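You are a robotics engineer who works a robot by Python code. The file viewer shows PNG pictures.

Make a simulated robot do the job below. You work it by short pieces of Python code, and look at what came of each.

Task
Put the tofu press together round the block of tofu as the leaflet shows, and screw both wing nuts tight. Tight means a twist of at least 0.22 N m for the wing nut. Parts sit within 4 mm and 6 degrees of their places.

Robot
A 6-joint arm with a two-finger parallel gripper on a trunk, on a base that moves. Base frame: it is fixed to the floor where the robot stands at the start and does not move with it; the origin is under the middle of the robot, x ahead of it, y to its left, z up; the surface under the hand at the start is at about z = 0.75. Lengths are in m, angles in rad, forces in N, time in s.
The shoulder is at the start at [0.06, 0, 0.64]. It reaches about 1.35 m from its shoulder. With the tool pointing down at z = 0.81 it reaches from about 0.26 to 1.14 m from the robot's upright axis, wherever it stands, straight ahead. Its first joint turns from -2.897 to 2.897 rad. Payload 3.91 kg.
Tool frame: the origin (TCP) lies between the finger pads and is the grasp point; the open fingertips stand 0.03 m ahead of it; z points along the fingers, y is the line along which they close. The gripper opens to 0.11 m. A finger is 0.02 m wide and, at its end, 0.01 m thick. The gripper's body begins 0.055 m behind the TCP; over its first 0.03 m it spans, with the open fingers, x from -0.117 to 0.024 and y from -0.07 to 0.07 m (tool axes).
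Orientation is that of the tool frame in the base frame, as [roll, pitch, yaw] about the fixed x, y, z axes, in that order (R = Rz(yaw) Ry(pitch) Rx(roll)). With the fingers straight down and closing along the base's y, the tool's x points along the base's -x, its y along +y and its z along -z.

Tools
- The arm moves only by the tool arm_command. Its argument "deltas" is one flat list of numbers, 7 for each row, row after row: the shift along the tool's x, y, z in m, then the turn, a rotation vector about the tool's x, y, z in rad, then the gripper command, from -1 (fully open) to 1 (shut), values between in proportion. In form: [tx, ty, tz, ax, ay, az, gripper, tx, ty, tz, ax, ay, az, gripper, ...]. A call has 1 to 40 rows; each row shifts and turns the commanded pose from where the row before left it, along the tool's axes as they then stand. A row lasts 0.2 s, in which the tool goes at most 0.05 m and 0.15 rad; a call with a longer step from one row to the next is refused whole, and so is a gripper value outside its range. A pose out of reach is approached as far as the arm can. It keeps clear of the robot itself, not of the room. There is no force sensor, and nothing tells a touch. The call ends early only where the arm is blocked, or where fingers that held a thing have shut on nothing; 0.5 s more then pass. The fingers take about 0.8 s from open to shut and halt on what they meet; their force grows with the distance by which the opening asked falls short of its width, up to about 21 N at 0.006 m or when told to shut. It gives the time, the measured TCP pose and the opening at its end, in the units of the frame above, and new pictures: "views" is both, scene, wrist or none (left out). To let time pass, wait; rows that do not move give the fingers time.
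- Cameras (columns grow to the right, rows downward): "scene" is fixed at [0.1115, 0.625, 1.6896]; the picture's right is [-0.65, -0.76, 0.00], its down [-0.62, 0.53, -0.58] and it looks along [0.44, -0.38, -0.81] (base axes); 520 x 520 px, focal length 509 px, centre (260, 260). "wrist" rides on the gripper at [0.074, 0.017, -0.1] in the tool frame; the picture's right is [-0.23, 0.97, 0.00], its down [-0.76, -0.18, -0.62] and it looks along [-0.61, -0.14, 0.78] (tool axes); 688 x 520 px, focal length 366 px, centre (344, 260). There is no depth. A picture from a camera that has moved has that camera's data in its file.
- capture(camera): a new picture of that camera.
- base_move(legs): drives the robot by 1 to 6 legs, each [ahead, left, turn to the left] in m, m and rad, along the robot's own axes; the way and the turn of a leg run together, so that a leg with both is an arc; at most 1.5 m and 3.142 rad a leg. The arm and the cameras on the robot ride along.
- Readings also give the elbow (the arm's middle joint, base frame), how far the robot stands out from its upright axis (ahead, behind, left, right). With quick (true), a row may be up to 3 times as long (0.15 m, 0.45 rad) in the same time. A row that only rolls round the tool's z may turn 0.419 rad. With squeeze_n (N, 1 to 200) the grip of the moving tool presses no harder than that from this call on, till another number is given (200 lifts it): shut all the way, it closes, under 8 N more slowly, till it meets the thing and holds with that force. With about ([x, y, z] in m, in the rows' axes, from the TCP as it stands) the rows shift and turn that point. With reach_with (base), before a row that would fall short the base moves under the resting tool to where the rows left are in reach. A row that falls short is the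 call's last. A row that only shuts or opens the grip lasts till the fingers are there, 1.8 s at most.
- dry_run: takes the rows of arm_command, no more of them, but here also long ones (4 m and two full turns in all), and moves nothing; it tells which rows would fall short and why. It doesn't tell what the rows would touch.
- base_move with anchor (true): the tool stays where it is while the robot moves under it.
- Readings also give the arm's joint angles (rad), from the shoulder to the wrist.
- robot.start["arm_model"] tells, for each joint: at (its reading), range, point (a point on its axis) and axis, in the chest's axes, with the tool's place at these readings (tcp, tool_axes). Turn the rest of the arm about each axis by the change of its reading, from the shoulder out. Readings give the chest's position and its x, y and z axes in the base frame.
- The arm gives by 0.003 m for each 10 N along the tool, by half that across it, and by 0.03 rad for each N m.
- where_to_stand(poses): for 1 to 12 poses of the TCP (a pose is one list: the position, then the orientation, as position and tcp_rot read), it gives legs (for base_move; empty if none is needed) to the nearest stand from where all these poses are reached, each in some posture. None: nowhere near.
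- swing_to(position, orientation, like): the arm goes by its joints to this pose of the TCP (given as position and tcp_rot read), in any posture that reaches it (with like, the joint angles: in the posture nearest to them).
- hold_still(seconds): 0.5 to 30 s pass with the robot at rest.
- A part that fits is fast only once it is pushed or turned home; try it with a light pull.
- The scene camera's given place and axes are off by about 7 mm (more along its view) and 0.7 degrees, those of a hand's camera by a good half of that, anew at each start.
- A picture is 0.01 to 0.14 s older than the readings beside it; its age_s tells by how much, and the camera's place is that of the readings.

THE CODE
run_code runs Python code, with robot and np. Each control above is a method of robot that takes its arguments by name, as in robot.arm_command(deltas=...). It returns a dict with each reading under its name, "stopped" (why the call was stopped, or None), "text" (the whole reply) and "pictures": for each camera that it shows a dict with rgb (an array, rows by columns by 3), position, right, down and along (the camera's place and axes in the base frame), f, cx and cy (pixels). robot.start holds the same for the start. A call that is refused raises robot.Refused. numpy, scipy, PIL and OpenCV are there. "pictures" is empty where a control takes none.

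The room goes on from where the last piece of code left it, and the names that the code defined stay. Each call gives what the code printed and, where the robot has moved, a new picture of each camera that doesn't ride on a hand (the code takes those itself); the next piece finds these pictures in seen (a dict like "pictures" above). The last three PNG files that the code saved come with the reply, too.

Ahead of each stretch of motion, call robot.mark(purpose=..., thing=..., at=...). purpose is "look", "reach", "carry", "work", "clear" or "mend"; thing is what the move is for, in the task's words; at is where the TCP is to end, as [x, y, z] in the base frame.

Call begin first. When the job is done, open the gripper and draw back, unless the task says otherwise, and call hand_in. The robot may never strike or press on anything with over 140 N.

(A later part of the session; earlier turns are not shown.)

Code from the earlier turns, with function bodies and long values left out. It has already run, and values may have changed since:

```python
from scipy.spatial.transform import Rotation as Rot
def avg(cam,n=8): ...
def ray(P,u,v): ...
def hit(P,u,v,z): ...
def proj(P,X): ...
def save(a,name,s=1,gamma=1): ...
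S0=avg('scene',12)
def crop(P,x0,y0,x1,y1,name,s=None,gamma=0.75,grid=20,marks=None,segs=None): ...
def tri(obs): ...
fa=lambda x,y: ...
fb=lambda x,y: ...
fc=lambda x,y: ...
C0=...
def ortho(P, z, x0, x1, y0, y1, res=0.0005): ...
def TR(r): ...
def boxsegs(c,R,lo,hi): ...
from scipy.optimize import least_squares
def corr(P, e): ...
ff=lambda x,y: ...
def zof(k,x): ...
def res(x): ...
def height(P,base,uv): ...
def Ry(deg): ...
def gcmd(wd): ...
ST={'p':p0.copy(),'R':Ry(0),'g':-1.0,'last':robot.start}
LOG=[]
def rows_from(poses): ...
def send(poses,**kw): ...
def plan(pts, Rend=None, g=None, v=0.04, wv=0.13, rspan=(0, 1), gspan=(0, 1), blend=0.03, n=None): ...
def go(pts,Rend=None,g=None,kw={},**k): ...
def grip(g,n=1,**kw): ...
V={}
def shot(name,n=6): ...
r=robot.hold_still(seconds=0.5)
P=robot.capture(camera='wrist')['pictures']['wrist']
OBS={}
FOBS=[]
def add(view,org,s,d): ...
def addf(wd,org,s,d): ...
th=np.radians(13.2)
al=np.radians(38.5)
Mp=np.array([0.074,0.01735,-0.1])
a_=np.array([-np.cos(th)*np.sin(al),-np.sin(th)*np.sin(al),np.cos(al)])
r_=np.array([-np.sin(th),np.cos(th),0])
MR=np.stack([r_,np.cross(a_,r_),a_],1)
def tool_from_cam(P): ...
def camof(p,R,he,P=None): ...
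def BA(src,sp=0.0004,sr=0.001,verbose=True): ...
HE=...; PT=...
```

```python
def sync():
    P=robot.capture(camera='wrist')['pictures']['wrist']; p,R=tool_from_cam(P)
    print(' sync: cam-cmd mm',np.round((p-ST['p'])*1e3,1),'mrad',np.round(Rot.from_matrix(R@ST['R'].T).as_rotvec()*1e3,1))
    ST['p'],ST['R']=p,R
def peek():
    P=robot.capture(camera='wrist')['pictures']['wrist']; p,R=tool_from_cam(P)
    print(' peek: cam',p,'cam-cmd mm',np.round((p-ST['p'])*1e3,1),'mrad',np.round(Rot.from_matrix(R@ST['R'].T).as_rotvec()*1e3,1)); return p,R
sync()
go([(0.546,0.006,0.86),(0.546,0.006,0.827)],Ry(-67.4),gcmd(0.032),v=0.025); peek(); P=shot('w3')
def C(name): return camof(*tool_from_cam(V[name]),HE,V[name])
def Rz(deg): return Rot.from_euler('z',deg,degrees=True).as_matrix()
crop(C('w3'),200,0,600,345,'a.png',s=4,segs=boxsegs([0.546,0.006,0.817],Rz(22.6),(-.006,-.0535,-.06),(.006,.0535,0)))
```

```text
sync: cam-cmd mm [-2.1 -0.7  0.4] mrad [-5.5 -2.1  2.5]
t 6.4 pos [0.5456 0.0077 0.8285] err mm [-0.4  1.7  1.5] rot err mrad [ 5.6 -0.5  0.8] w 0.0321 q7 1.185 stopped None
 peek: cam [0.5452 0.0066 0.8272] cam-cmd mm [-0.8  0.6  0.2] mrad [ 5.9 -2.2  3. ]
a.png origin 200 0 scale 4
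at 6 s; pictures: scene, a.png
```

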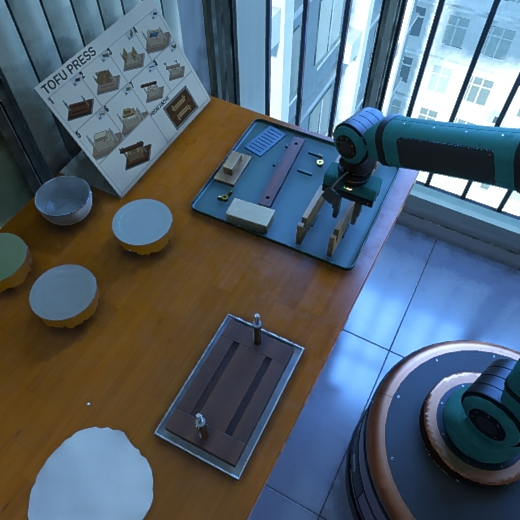

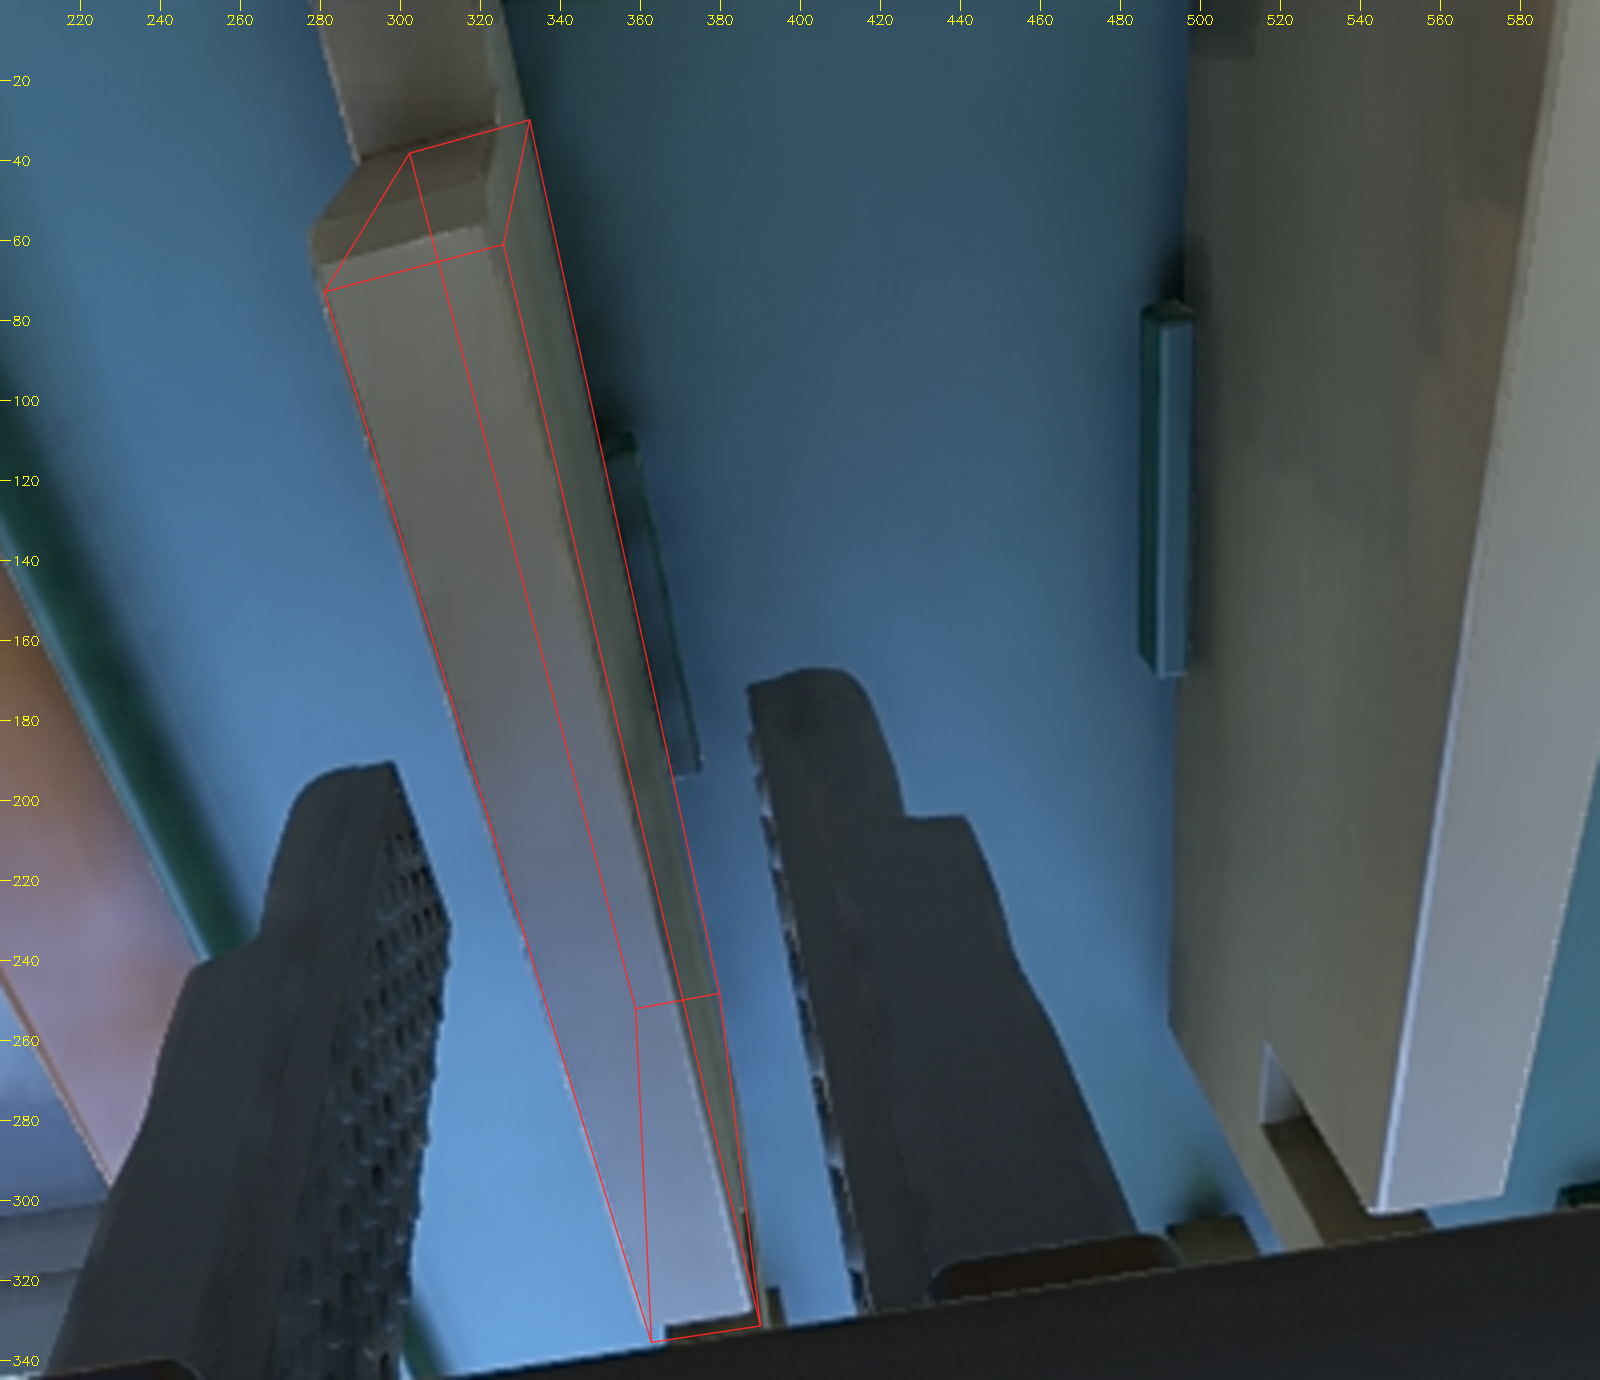

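```python
add('w3',(200,0),4,{'LA2':(318,268),'LA1':(482,224),'LA3':(647,1329),'LA4':(753,1310),'LB3':(1376,1215),'LB4':(1503,1194)})
addf(0.0321,(200,0),4,{(1,-1):(393,761),(1,1):(746,686),(-1,-1):(452,925)})
add('w3',(200,0),4,{'rbB1':(1158,677),'rbB2':(1161,321),'rbA1':(703,772),'rbA2':(638,449),'LBb3':(1168,1022)})
add('w2',(240,0),4,{'rbB1':(880,528),'rbB2':(870,247),'rbA1':(529,604),'rbA2':(480,345)})
add('w1',(190,0),4,{'rbB1':(806,558),'rbA1':(551,499),'LBb3':(751,796)})
add('w0',(90,0),4,{'LBb3':(742,567)})
for src in('meas','cam'): HE,CAM,PT=BA(src,0.0005,0.0015)
for k,v in PT.items(): print(k,v)
for k in V: 
    p,R=tool_from_cam(V[k]);print(k,(V[k]['meas'][0]-p)*1e3,Rot.from_matrix(V[k]['meas'][1]@R.T).as_rotvec()*1e3,(p-V[k]['cmd'][0])*1e3)
p,R=tool_from_cam(V['w3'])
for k in('LA1','LA2','LA3','LA4'): print(k,R.T@(hit(C('w3'),*OBS[k]['w3'],PT['LA3'][2])-p))
```

```text
meas cost 37.09372807373684 101 he [-0.8496  0.6428  8.1142  1.2611 -3.0158 -0.6096  9.5905  0.7564] sd [0.5593 0.5137 0.6564 3.5187 3.6061 1.8389 0.1022 0.1822]
['w0', 'w1', 'w2', 'w3']
[[-0.6357 -0.3229 -0.2425 -0.3098 -0.2411  1.0586]
 [ 0.6977  0.3419  0.1286  0.521   0.5122  1.5728]
 [ 1.0019  0.2081  0.6955  0.0244  0.1761 -1.3556]
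 [-1.1873 -0.2223 -0.4    -0.238  -0.4982 -1.2421]]
cam cost 34.302227138635615 101 he [-0.4137  0.1591  8.4032 -1.7552 -5.7904 -1.06    9.5775  0.6731] sd [0.5807 0.459  0.6823 3.1907 3.7639 1.8433 0.103  0.1834]
['w0', 'w1', 'w2', 'w3']
[[ 0.0296  0.2311  0.3171  0.6155 -1.1374  1.9504]
 [-0.2923 -0.1611 -0.849  -0.1977  2.7652 -0.1141]
 [-0.0649  0.4321 -0.0015  1.0399  0.4932 -0.1682]
 [ 0.3508 -0.5973  0.1743 -1.0331 -0.5831 -1.3111]]
barh1 [0.7265 0.0771 0.7643]
barh2 [ 0.8203 -0.1051  0.7616]
nut1 [0.7988 0.1498 0.7585]
nut2 [ 0.7326 -0.1079  0.759 ]
LB1 [0.5925 0.0867 0.839 ]
LB2 [0.5874 0.0825 0.8231]
LB3 [ 0.6304 -0.0164  0.8156]
LB4 [ 0.6416 -0.0116  0.8155]
LBe1 [0.5868 0.1092 0.8281]
LBe2 [0.5793 0.1057 0.818 ]
LBe3 [ 0.6399 -0.0402  0.8164]
LBe4 [ 0.6519 -0.0358  0.8147]
LA3 [ 0.5607 -0.0452  0.816 ]
LA4 [ 0.5716 -0.041   0.8154]
LAe3 [ 0.5707 -0.0694  0.8155]
LAe4 [ 0.5817 -0.0648  0.8153]
EB1 [ 0.6658 -0.0728  0.8123]
EB2 [ 0.6572 -0.0799  0.8081]
EA1 [ 0.5969 -0.1021  0.8119]
EA2 [ 0.5863 -0.106   0.8126]
EA3 [ 0.6306 -0.2114  0.8079]
EA4 [ 0.6425 -0.2097  0.8052]
EBb1 [ 0.6653 -0.073   0.7543]
EBb2 [ 0.6559 -0.0774  0.7544]
barc1 [0.7272 0.1062 0.7647]
barc2 [0.7059 0.0936 0.7554]
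rib1 [ 0.7154 -0.0644  0.7619]
rib2 [ 0.7544 -0.0502  0.7588]
LA2 [0.5199 0.0536 0.8176]
LA1 [0.5301 0.0587 0.8234]
rbB1 [0.614  0.0127 0.7563]
rbB2 [0.5992 0.0495 0.7542]
rbA1 [ 0.5621 -0.0065  0.7605]
rbA2 [0.5476 0.028  0.7543]
LBb3 [ 0.6419 -0.0422  0.748 ]
w0 [0.1183 1.3207 0.0013] [ 2.2435 -0.1694  0.668 ] [-0.1183 -1.3207 -0.0013]
w1 [-2.3291  0.2424 -1.7433] [-0.1701  0.9049 -2.826 ] [-0.4709 -1.4424  1.4433]
w2 [-2.3833  1.0237 -0.8394] [ 4.2581 -0.1582  0.0258] [-2.1167 -0.7237  0.4394]
w3 [0.433  1.0593 1.31  ] [-0.2534  1.7534 -2.2505] [-0.833   0.6407  0.19  ]
LA1 [0.0534 0.0053 0.0114]
LA2 [ 0.0534 -0.0056  0.0114]
LA3 [-0.0529 -0.0058  0.0109]
LA4 [-0.0525  0.0058  0.011 ]
at 6 s; pictures: none, as the robot has not moved
```

```python
grip(1.0); shot('w4'); peek()
robot.mark(purpose='carry',thing='first long wall',at=[0.382,0.423,0.835])
go([(0.546,0.006,0.97),(0.39,0.43,1.02),(0.382,0.44,1.01)],Ry(-67.8),blend=[0.08,0.05]); peek(); shot('w5')
crop(C('w4'),200,0,600,345,'a.png',s=4);crop(C('w5'),150,0,600,345,'b.png',s=4)
```

```text
t 7.2 pos [0.5457 0.0075 0.8284] err mm [-0.3  1.5  1.4] rot err mrad [4.8 1.4 0.8] w 0.0111 q7 1.185 stopped None
 peek: cam [0.5454 0.0065 0.8271] cam-cmd mm [-0.6  0.5  0.1] mrad [ 5.3 -1.2  3. ]
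t 8.7 pos [0.5459 0.0089 0.9129] err mm [ 163.9 -431.1  -97.1] rot err mrad [ 5.6 -0.5  7.7] w 0.0 q7 1.19 stopped stopped in row 5: the held thing left the tool; the commanded pose is now the measured one
clock: 8.7
position: [0.5459, 0.0089, 0.9129]
tcp_rot: [3.139, -0.005, 1.966]
gripper_width: 0.0
joint angles: [-0.016, -0.169, 0.0, 2.032, 0.005, 1.278, 1.19]
elbow: [0.008, -0.0008, 1.2326]
joints allow a turn about the tool's z of: [1.745, -4.189]
robot x, y, heading: [0.0026, -0.001, -0.002]
stands out: [0.636, 0.305, 0.305, 0.305]
chest position: [0.0618, 0.0007, 0.6391]
chest axes: [[1.0, 0.0, -0.0022], [0.0, 1.0, 0.0], [0.0022, 0.0, 1.0]]
stopped in row 5: the held thing left the tool; the commanded pose is now the measured one
 peek: cam [0.547  0.0085 0.9131] cam-cmd mm [ 165.  -431.5  -96.9] mrad [ 2.7 -1.6  8.8]
a.png origin 200 0 scale 4
b.png origin 150 0 scale 4
at 9 s; pictures: scene, a.png, b.png
```

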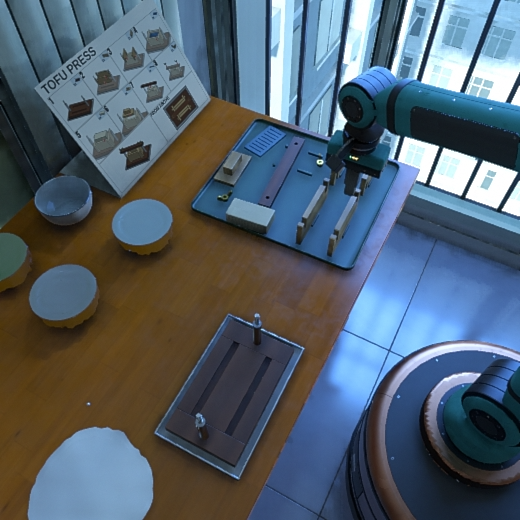

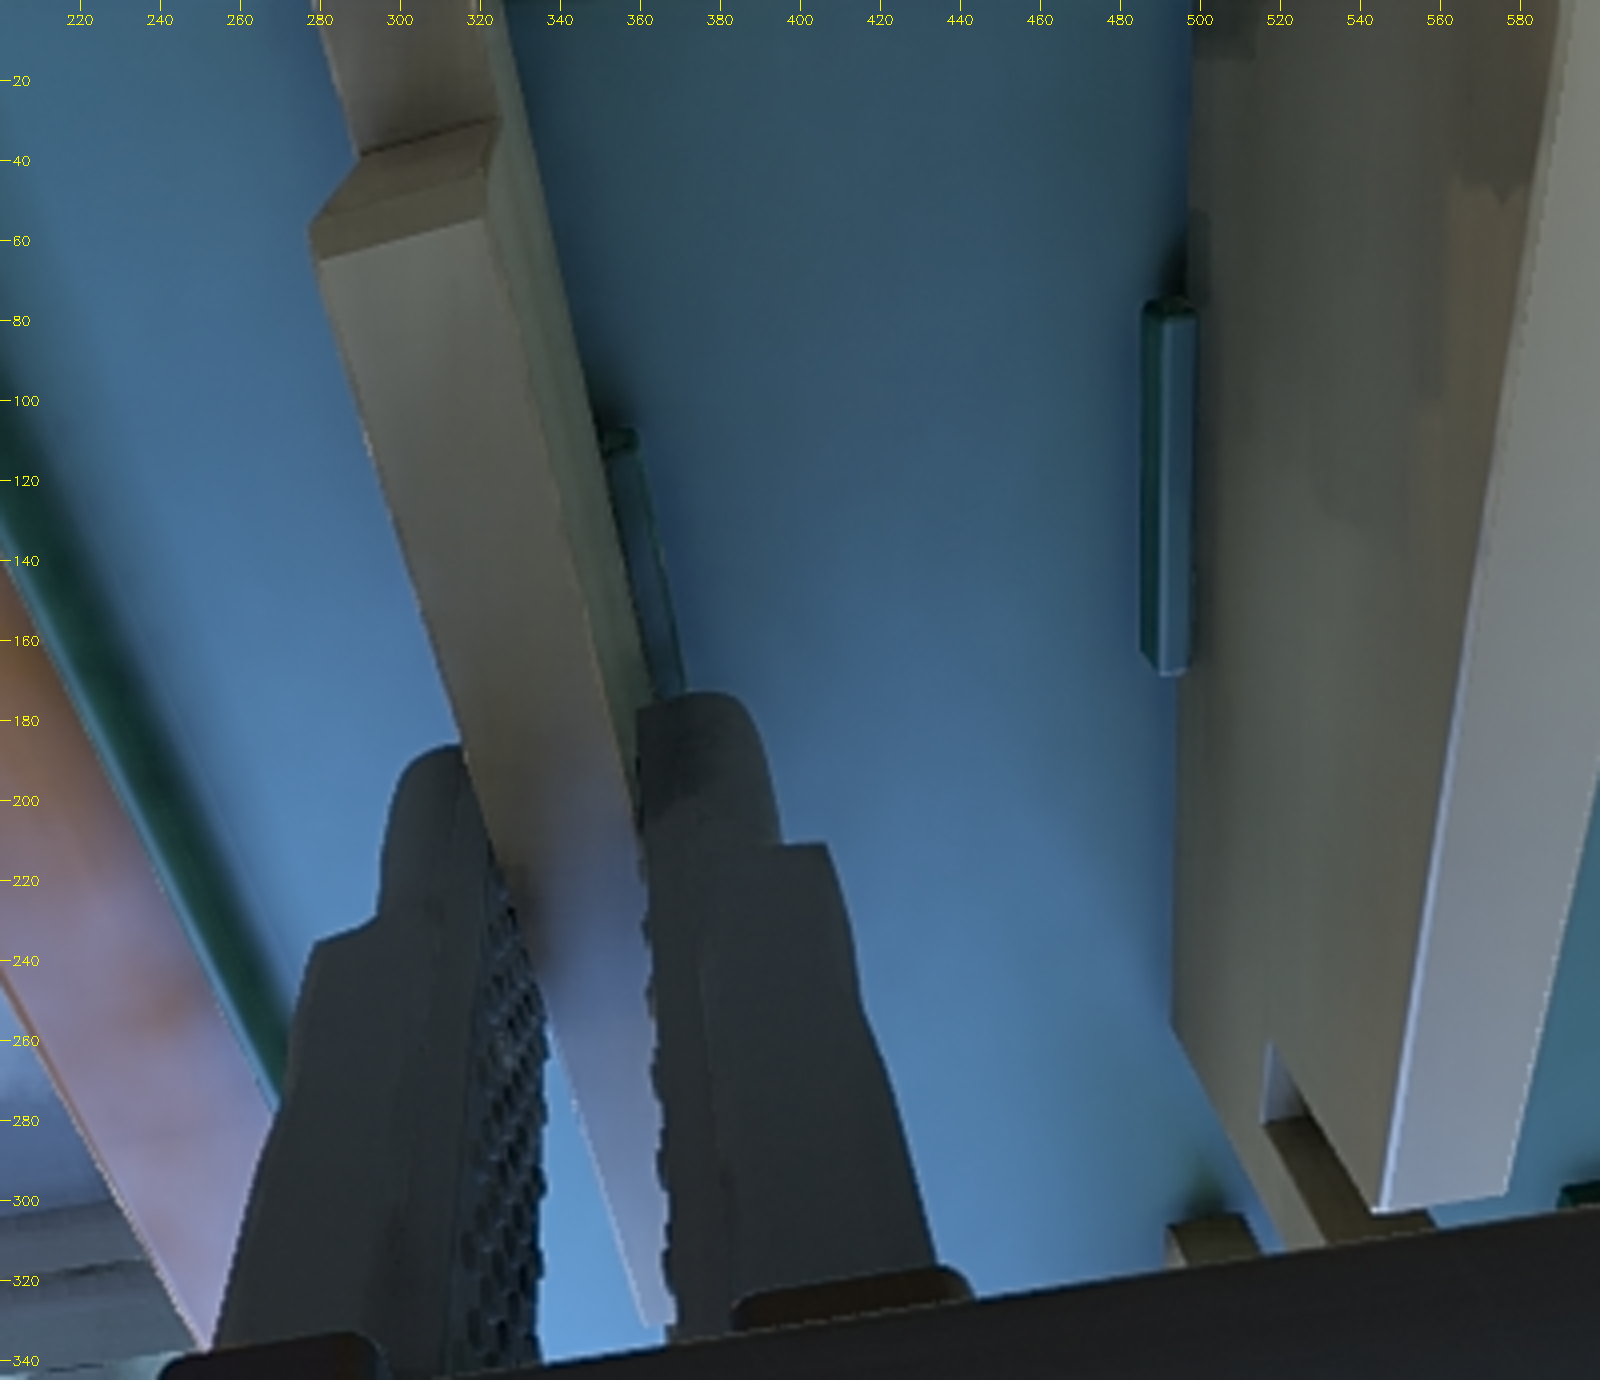

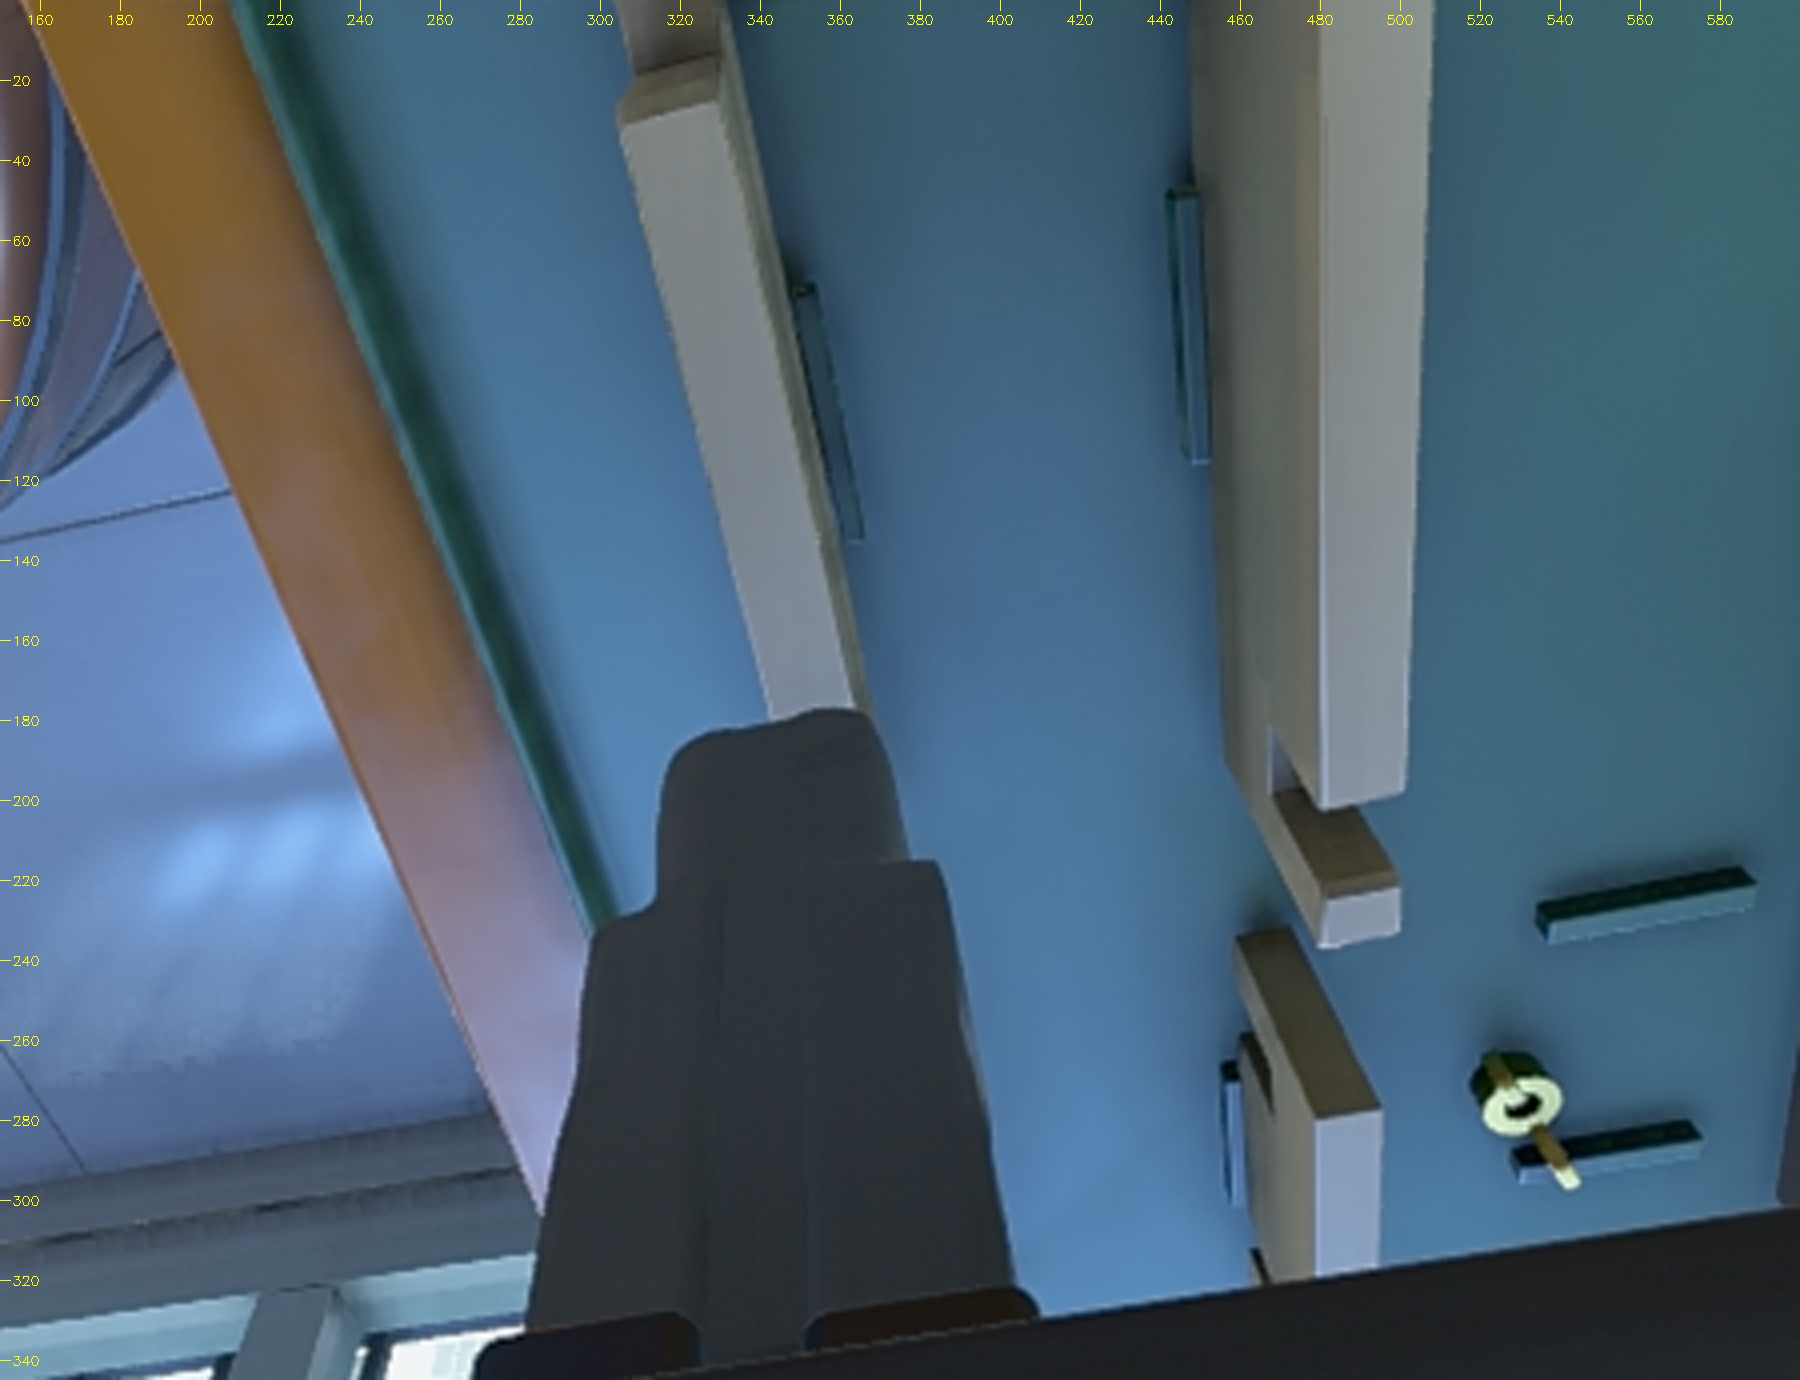

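```python
sync(); ST['g']=1.0
S1=avg('scene',10)
d=np.abs(S1['rgb']/S1['rgb'][200:,:300].mean()-S0['rgb']/S0['rgb'][200:,:300].mean())*300
crop(dict(S1,rgb=d),185,110,410,280,'a.png',s=5)
crop(S1,280,140,400,270,'c.png',s=10)
crop(C('w5'),250,0,600,345,'b.png',s=4,marks=list(PT.values()))
ST2=dict(ST); ST['p']=np.array([0.546,0.006,0.827]);ST['R']=Ry(-67.4)
print(np.array(rows_from(plan([(0.546,0.006,0.97),(0.39,0.43,1.02),(0.382,0.44,1.01)],Ry(-67.8),blend=[0.08,0.05])))[:8]); ST.update(ST2)
print(LOG[-2][2]['text'])
```

```text
sync: cam-cmd mm [ 165.  -431.5  -96.9] mrad [ 2.7 -1.6  8.8]
a.png origin 185 110 scale 5
c.png origin 280 140 scale 10
b.png origin 250 0 scale 4
[[ 0.      0.     -0.0039  0.      0.      0.      1.    ]
 [ 0.      0.     -0.0117  0.      0.      0.0001  1.    ]
 [ 0.      0.     -0.0195  0.      0.      0.0002  1.    ]
 [ 0.      0.     -0.0273  0.      0.      0.0003  1.    ]
 [ 0.0046  0.0002 -0.0346  0.      0.      0.0004  1.    ]
 [ 0.02    0.0008 -0.0329  0.      0.      0.0005  1.    ]
 [ 0.0341  0.0014 -0.0181  0.      0.      0.0005  1.    ]
 [ 0.0384  0.0015 -0.0059  0.      0.      0.0005  1.    ]]
clock: 7.2
position: [0.5457, 0.0075, 0.8284]
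tcp_rot: [3.141, -0.005, 1.966]
gripper_width: 0.0111
joint angles: [-0.012, -0.126, 0.0, 2.154, 0.005, 1.11, 1.185]
elbow: [0.0265, -0.0008, 1.2351]
joints allow a turn about the tool's z of: [1.745, -4.189]
robot x, y, heading: [0.0026, -0.001, -0.002]
stands out: [0.636, 0.305, 0.305, 0.305]
chest position: [0.0619, 0.0007, 0.6391]
chest axes: [[1.0, 0.0, -0.0023], [0.0, 1.0, 0.0], [0.0023, 0.0, 1.0]]
at 9 s; pictures: a.png, c.png, b.png
```

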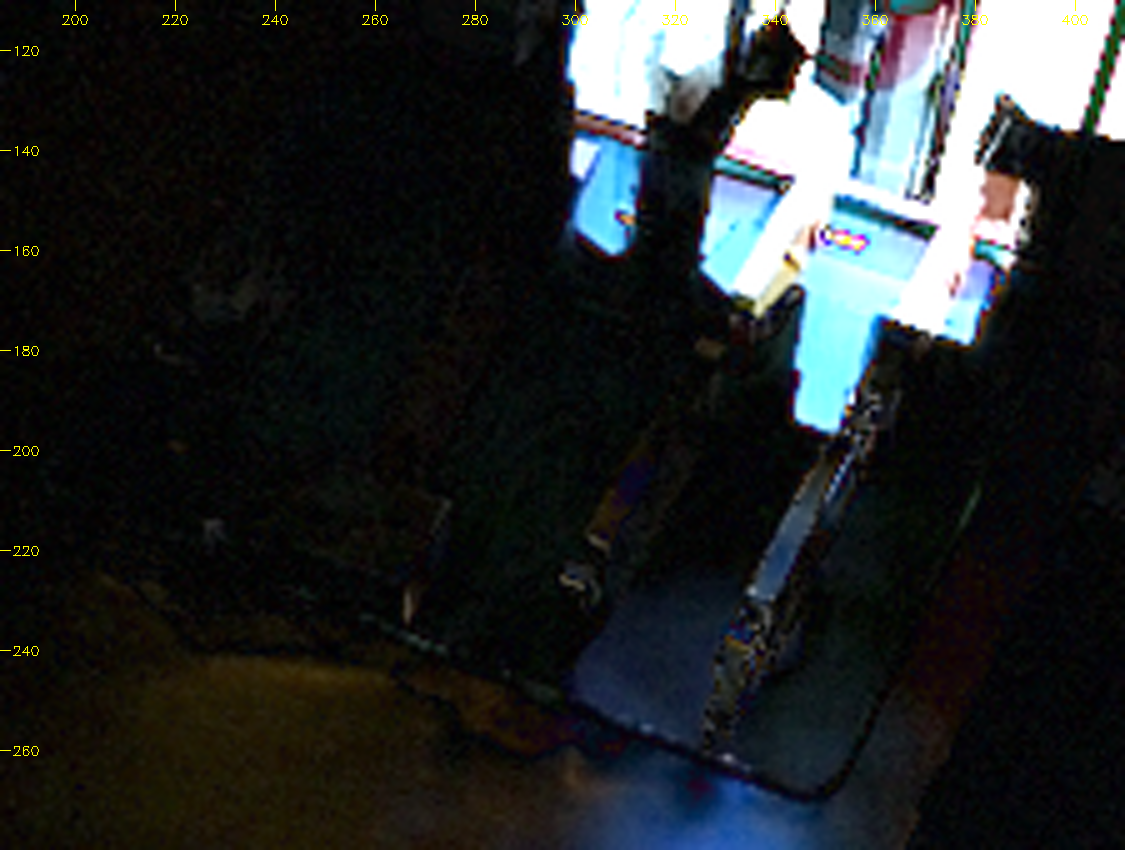

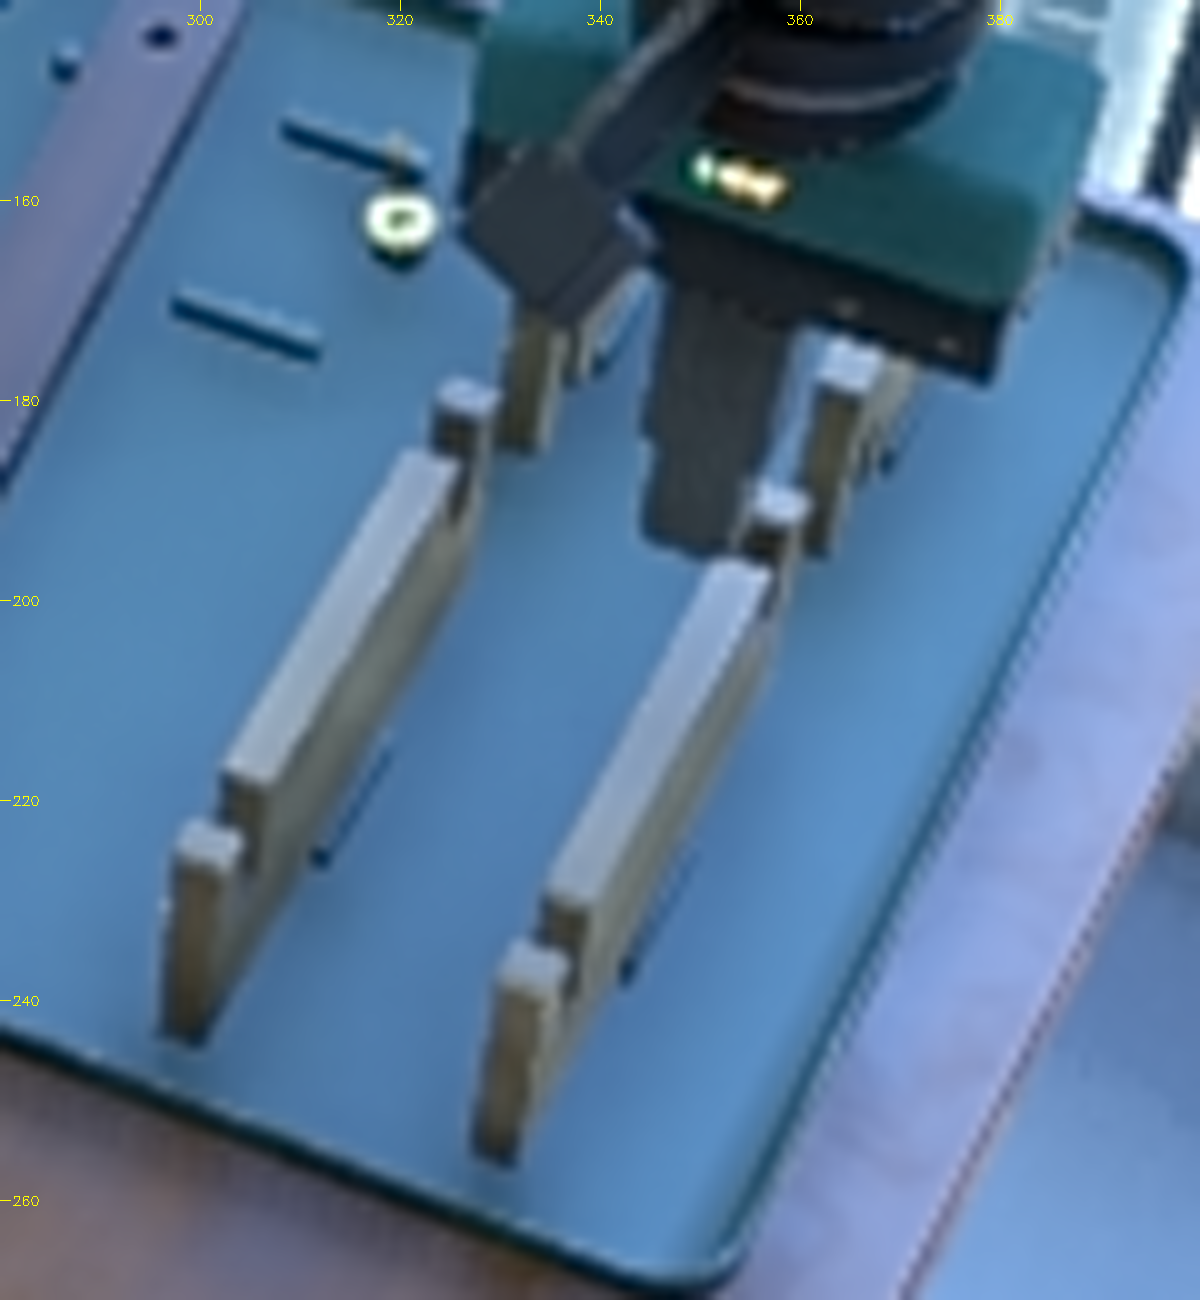

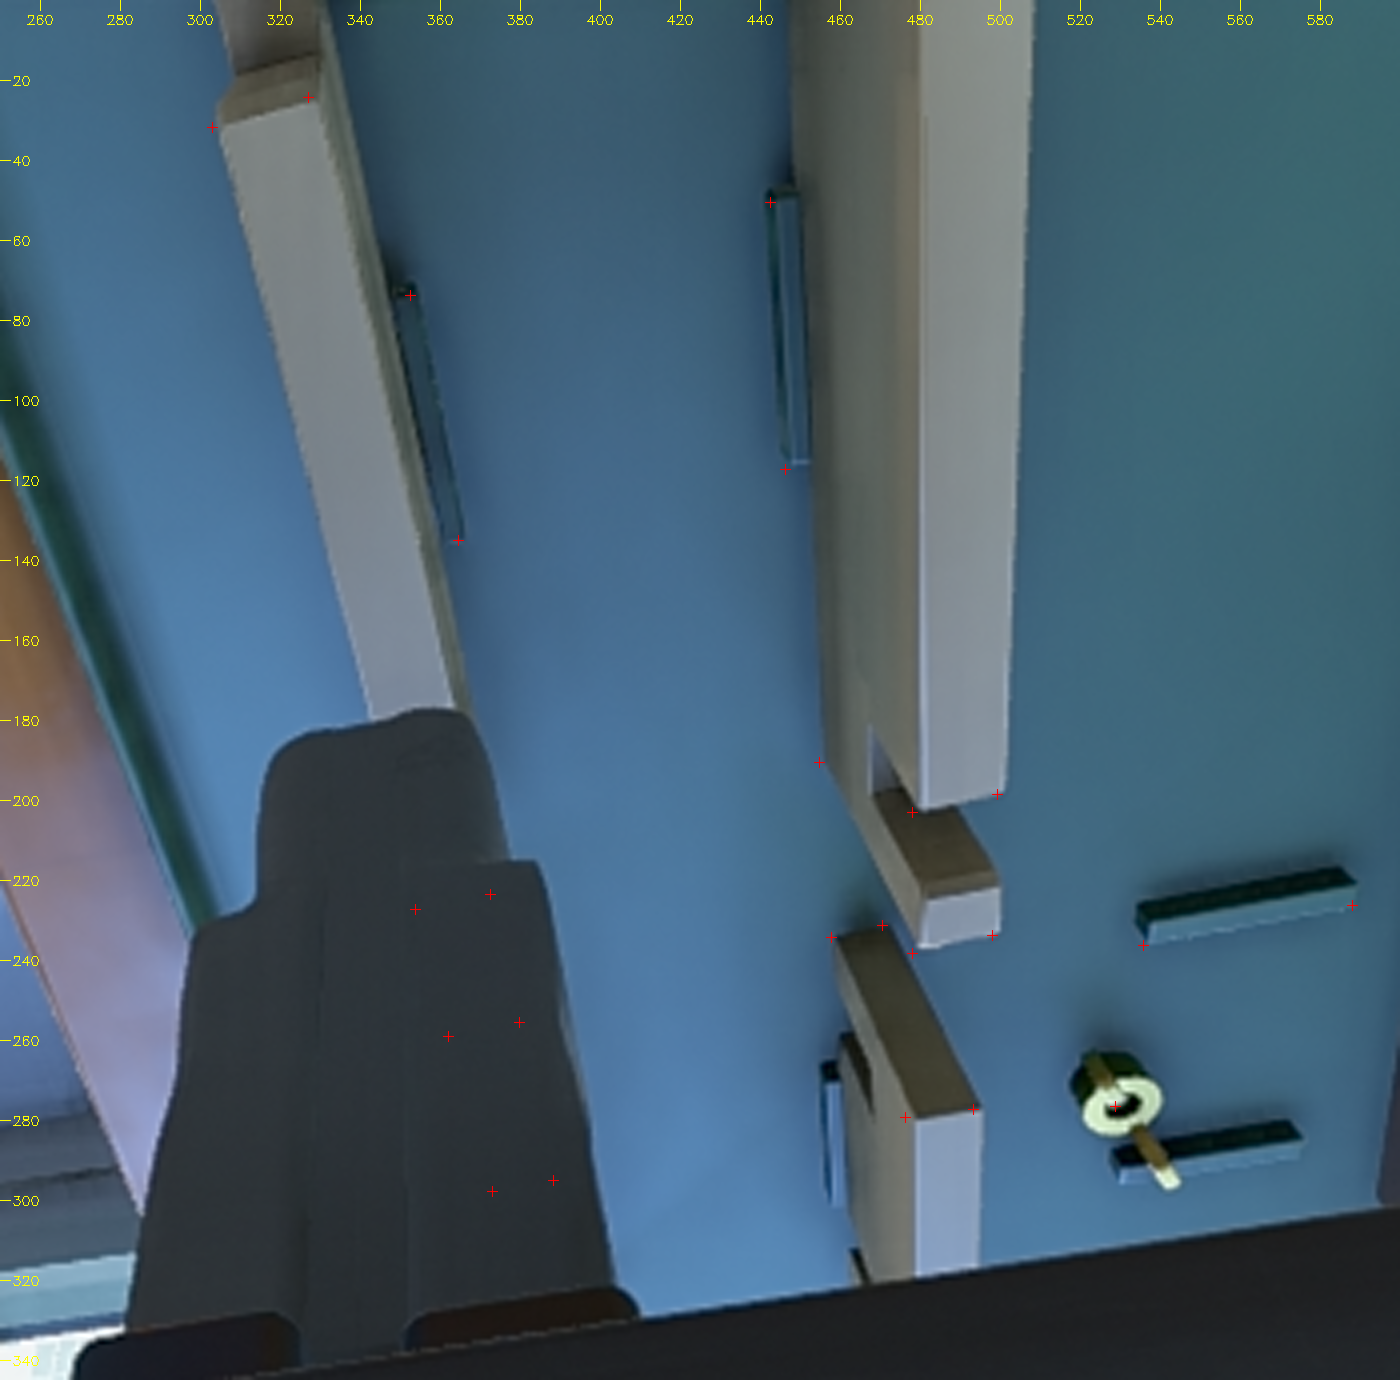

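```python
robot.mark(purpose='mend',thing='first long wall',at=[0.546,0.0065,0.823])
go([(0.546,0.0065,0.87),(0.546,0.0065,0.823)],Ry(-67.3),gcmd(0.032),v=0.02,gspan=(0,0.05)); peek(); shot('w6')
crop(C('w6'),200,0,600,345,'a.png',s=3)
p,R=tool_from_cam(V['w6'])
```

```text
t 10.5 pos [0.5441 0.0068 0.8228] err mm [-1.9  0.3 -0.2] rot err mrad [ 5.8  1.8 -1. ] w 0.032 q7 1.183 stopped None
 peek: cam [0.5447 0.0042 0.8223] cam-cmd mm [-1.3 -2.3 -0.7] mrad [ 3.8  0.9 -1.5]
a.png origin 200 0 scale 3
at 11 s; pictures: scene, a.png
```

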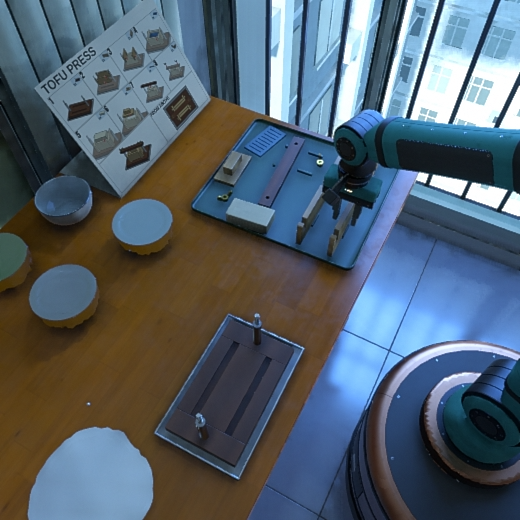

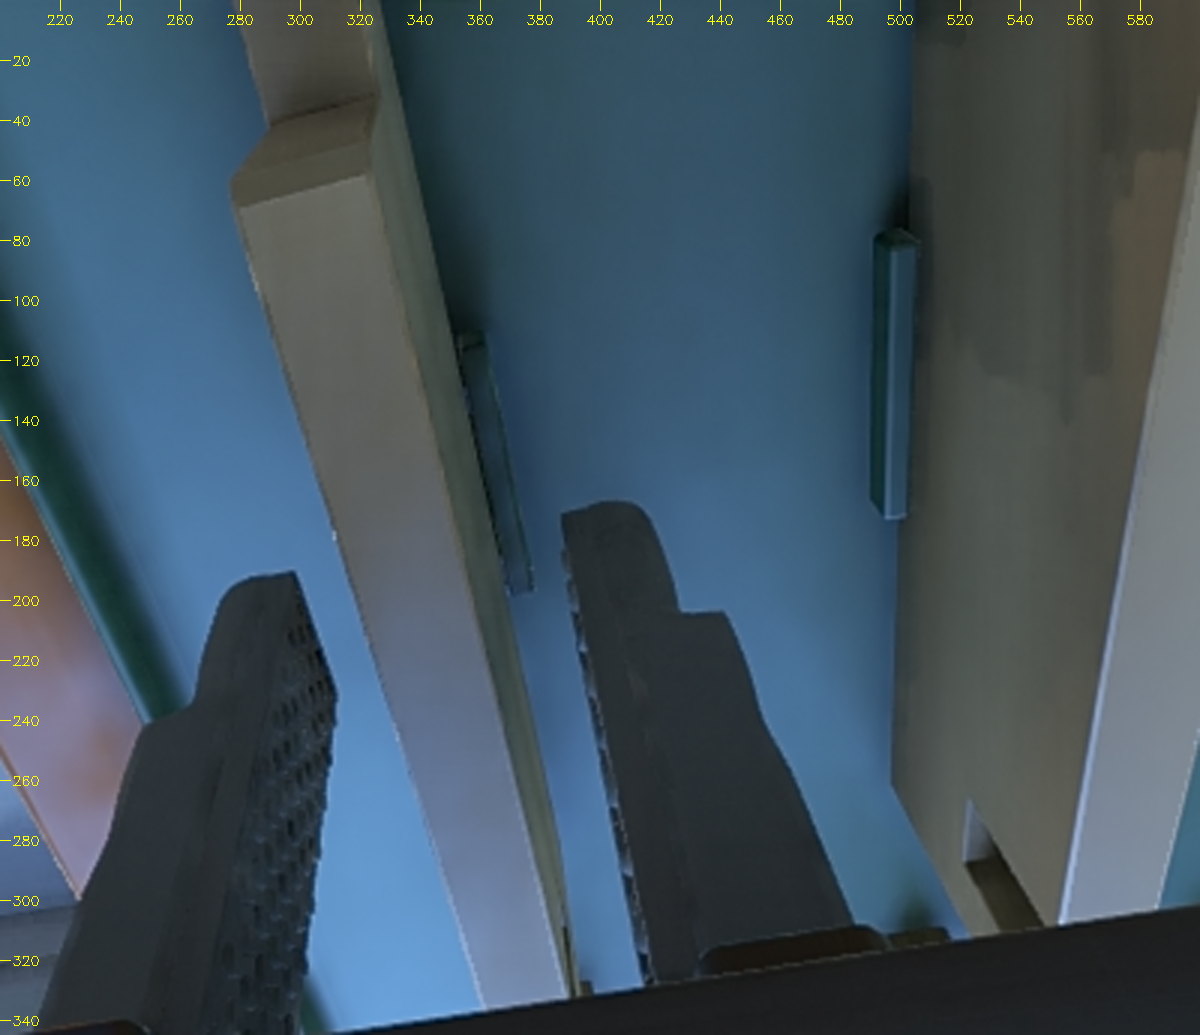

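```python
def TC(name): return camof(np.zeros(3),np.eye(3),HE,V[name])
print(hit(TC('w6'),280,69,0.0067),hit(TC('w6'),322,58,0.0067))
grip(1.0,2); shot('w7')
robot.mark(purpose='carry',thing='first long wall',at=[0.382,0.423,0.835])
go([ST['p']+[0,0,0.012]],v=0.004); peek(); shot('w8')
crop(C('w7'),200,0,600,345,'a.png',s=3);crop(C('w8'),200,0,600,345,'b.png',s=3)
```

```text
[ 0.0537 -0.0047  0.0067] [0.0536 0.0061 0.0067]
t 11.5 pos [0.5439 0.0067 0.8226] err mm [-2.1  0.2 -0.4] rot err mrad [ 5.6 -0.5 -1. ] w 0.0114 q7 1.183 stopped None
t 13.3 pos [0.5453 0.0048 0.8334] err mm [-0.7 -1.7 -1.6] rot err mrad [ 5.8  1.8 -1. ] w 0.0114 q7 1.185 stopped None
 peek: cam [0.5463 0.0061 0.8353] cam-cmd mm [ 0.3 -0.4  0.3] mrad [3.  0.8 0.7]
a.png origin 200 0 scale 3
b.png origin 200 0 scale 3
at 13 s; pictures: scene, a.png, b.png
```

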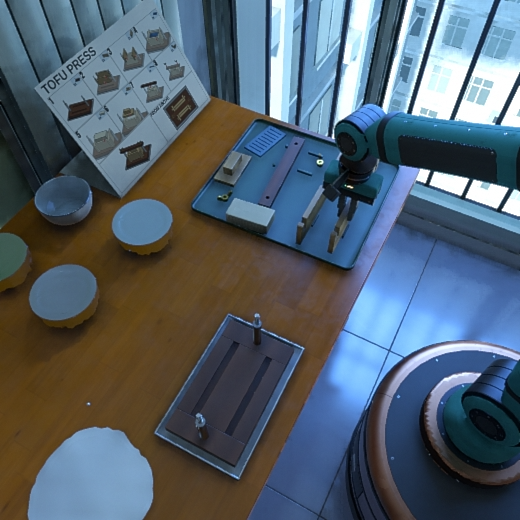

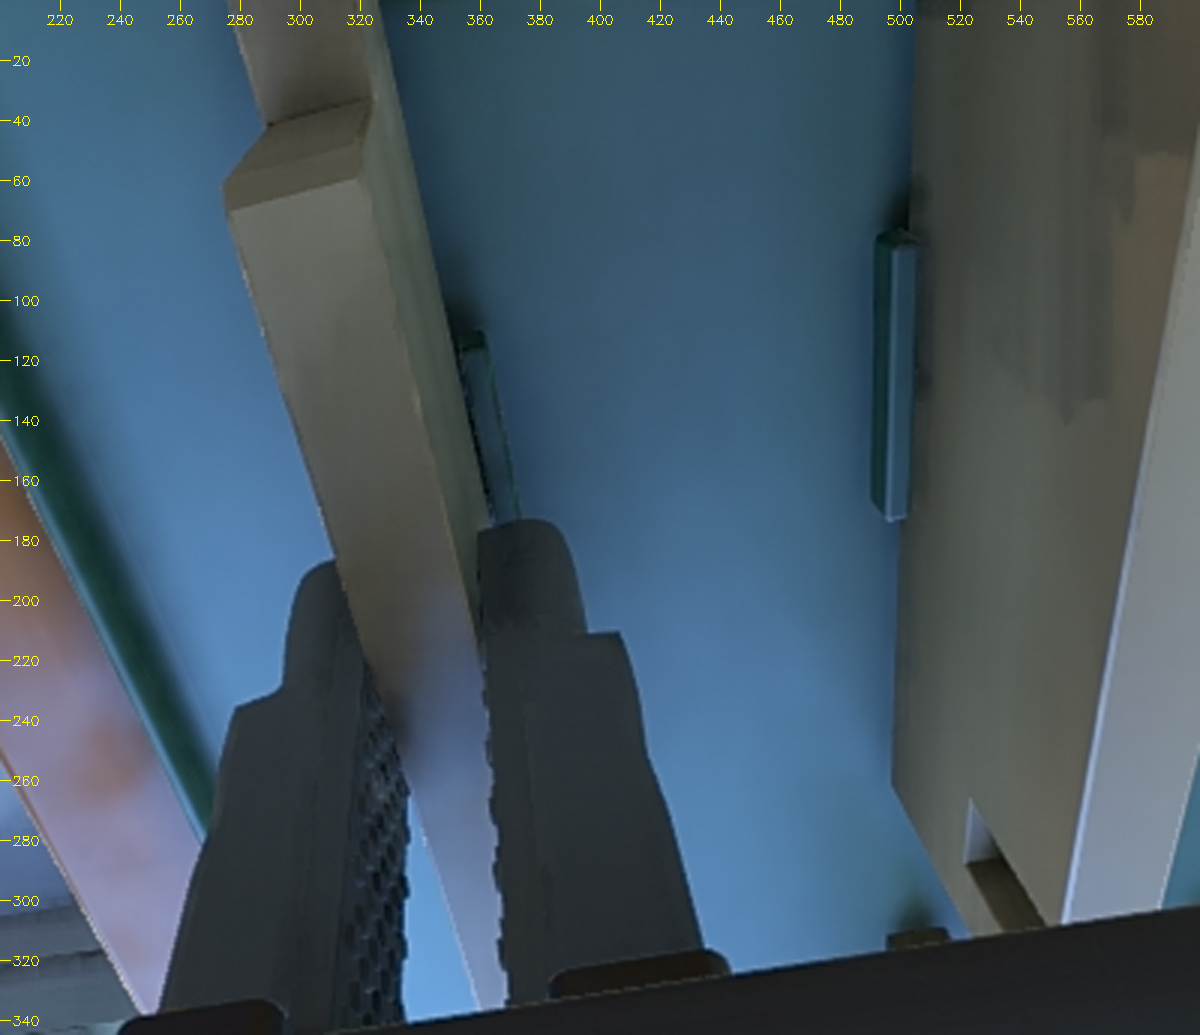

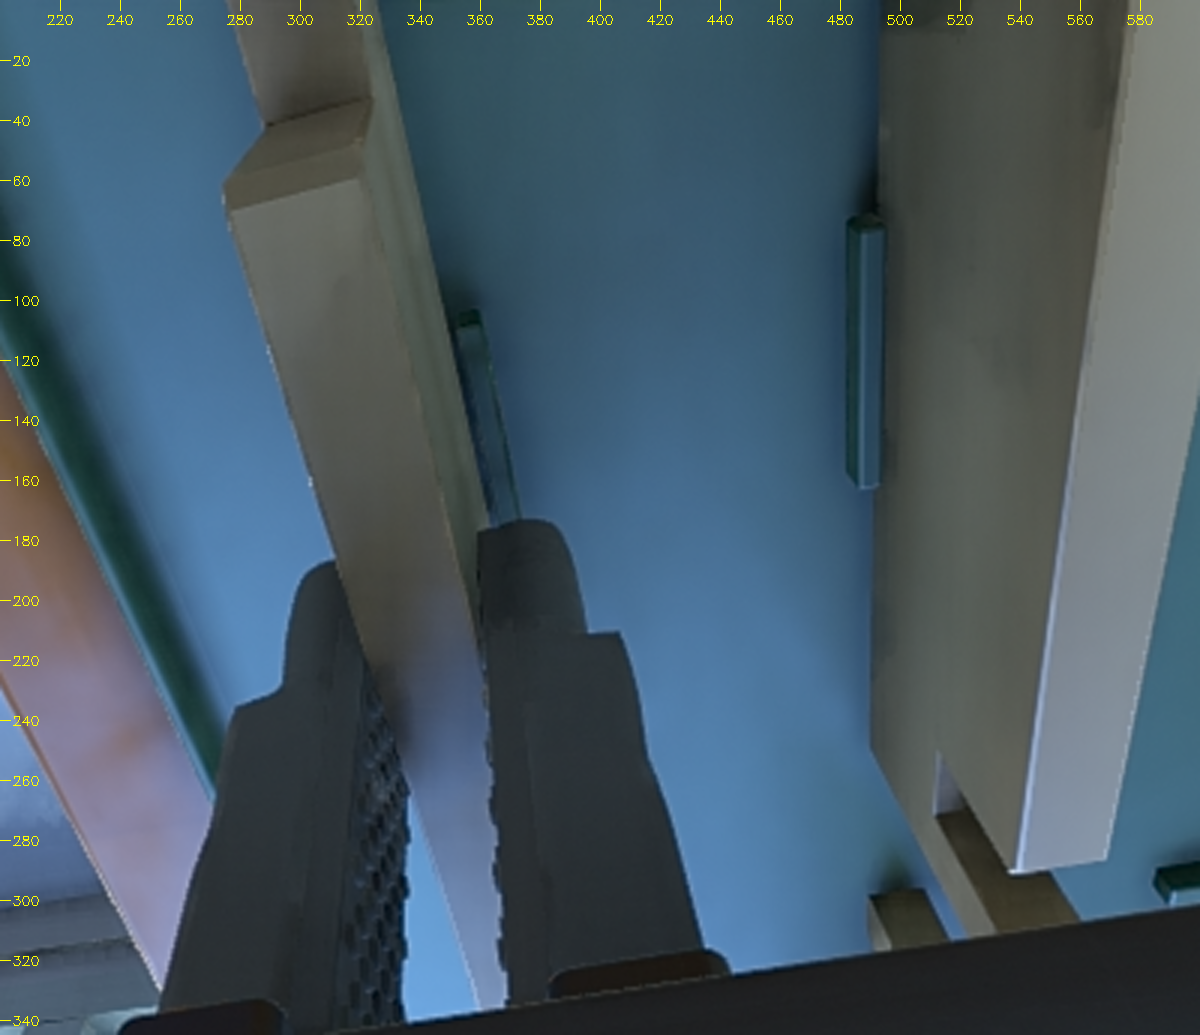

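```python
go([(0.546,0.0065,0.975),(0.392,0.432,0.975)],Ry(-67.8),blend=0.09,v=0.03); peek(); shot('w9')
crop(C('w9'),180,0,630,345,'b.png',s=4)
```

```text
t 19.4 pos [0.3914 0.4327 0.9748] err mm [-0.6  0.7 -0.2] rot err mrad [-2.1 -0.2 -0.3] w 0.0114 q7 2.107 stopped None
 peek: cam [0.392  0.4329 0.9748] cam-cmd mm [ 0.   0.9 -0.2] mrad [-4.7 -0.7 -0.7]
b.png origin 180 0 scale 4
at 19 s; pictures: scene, b.png
```

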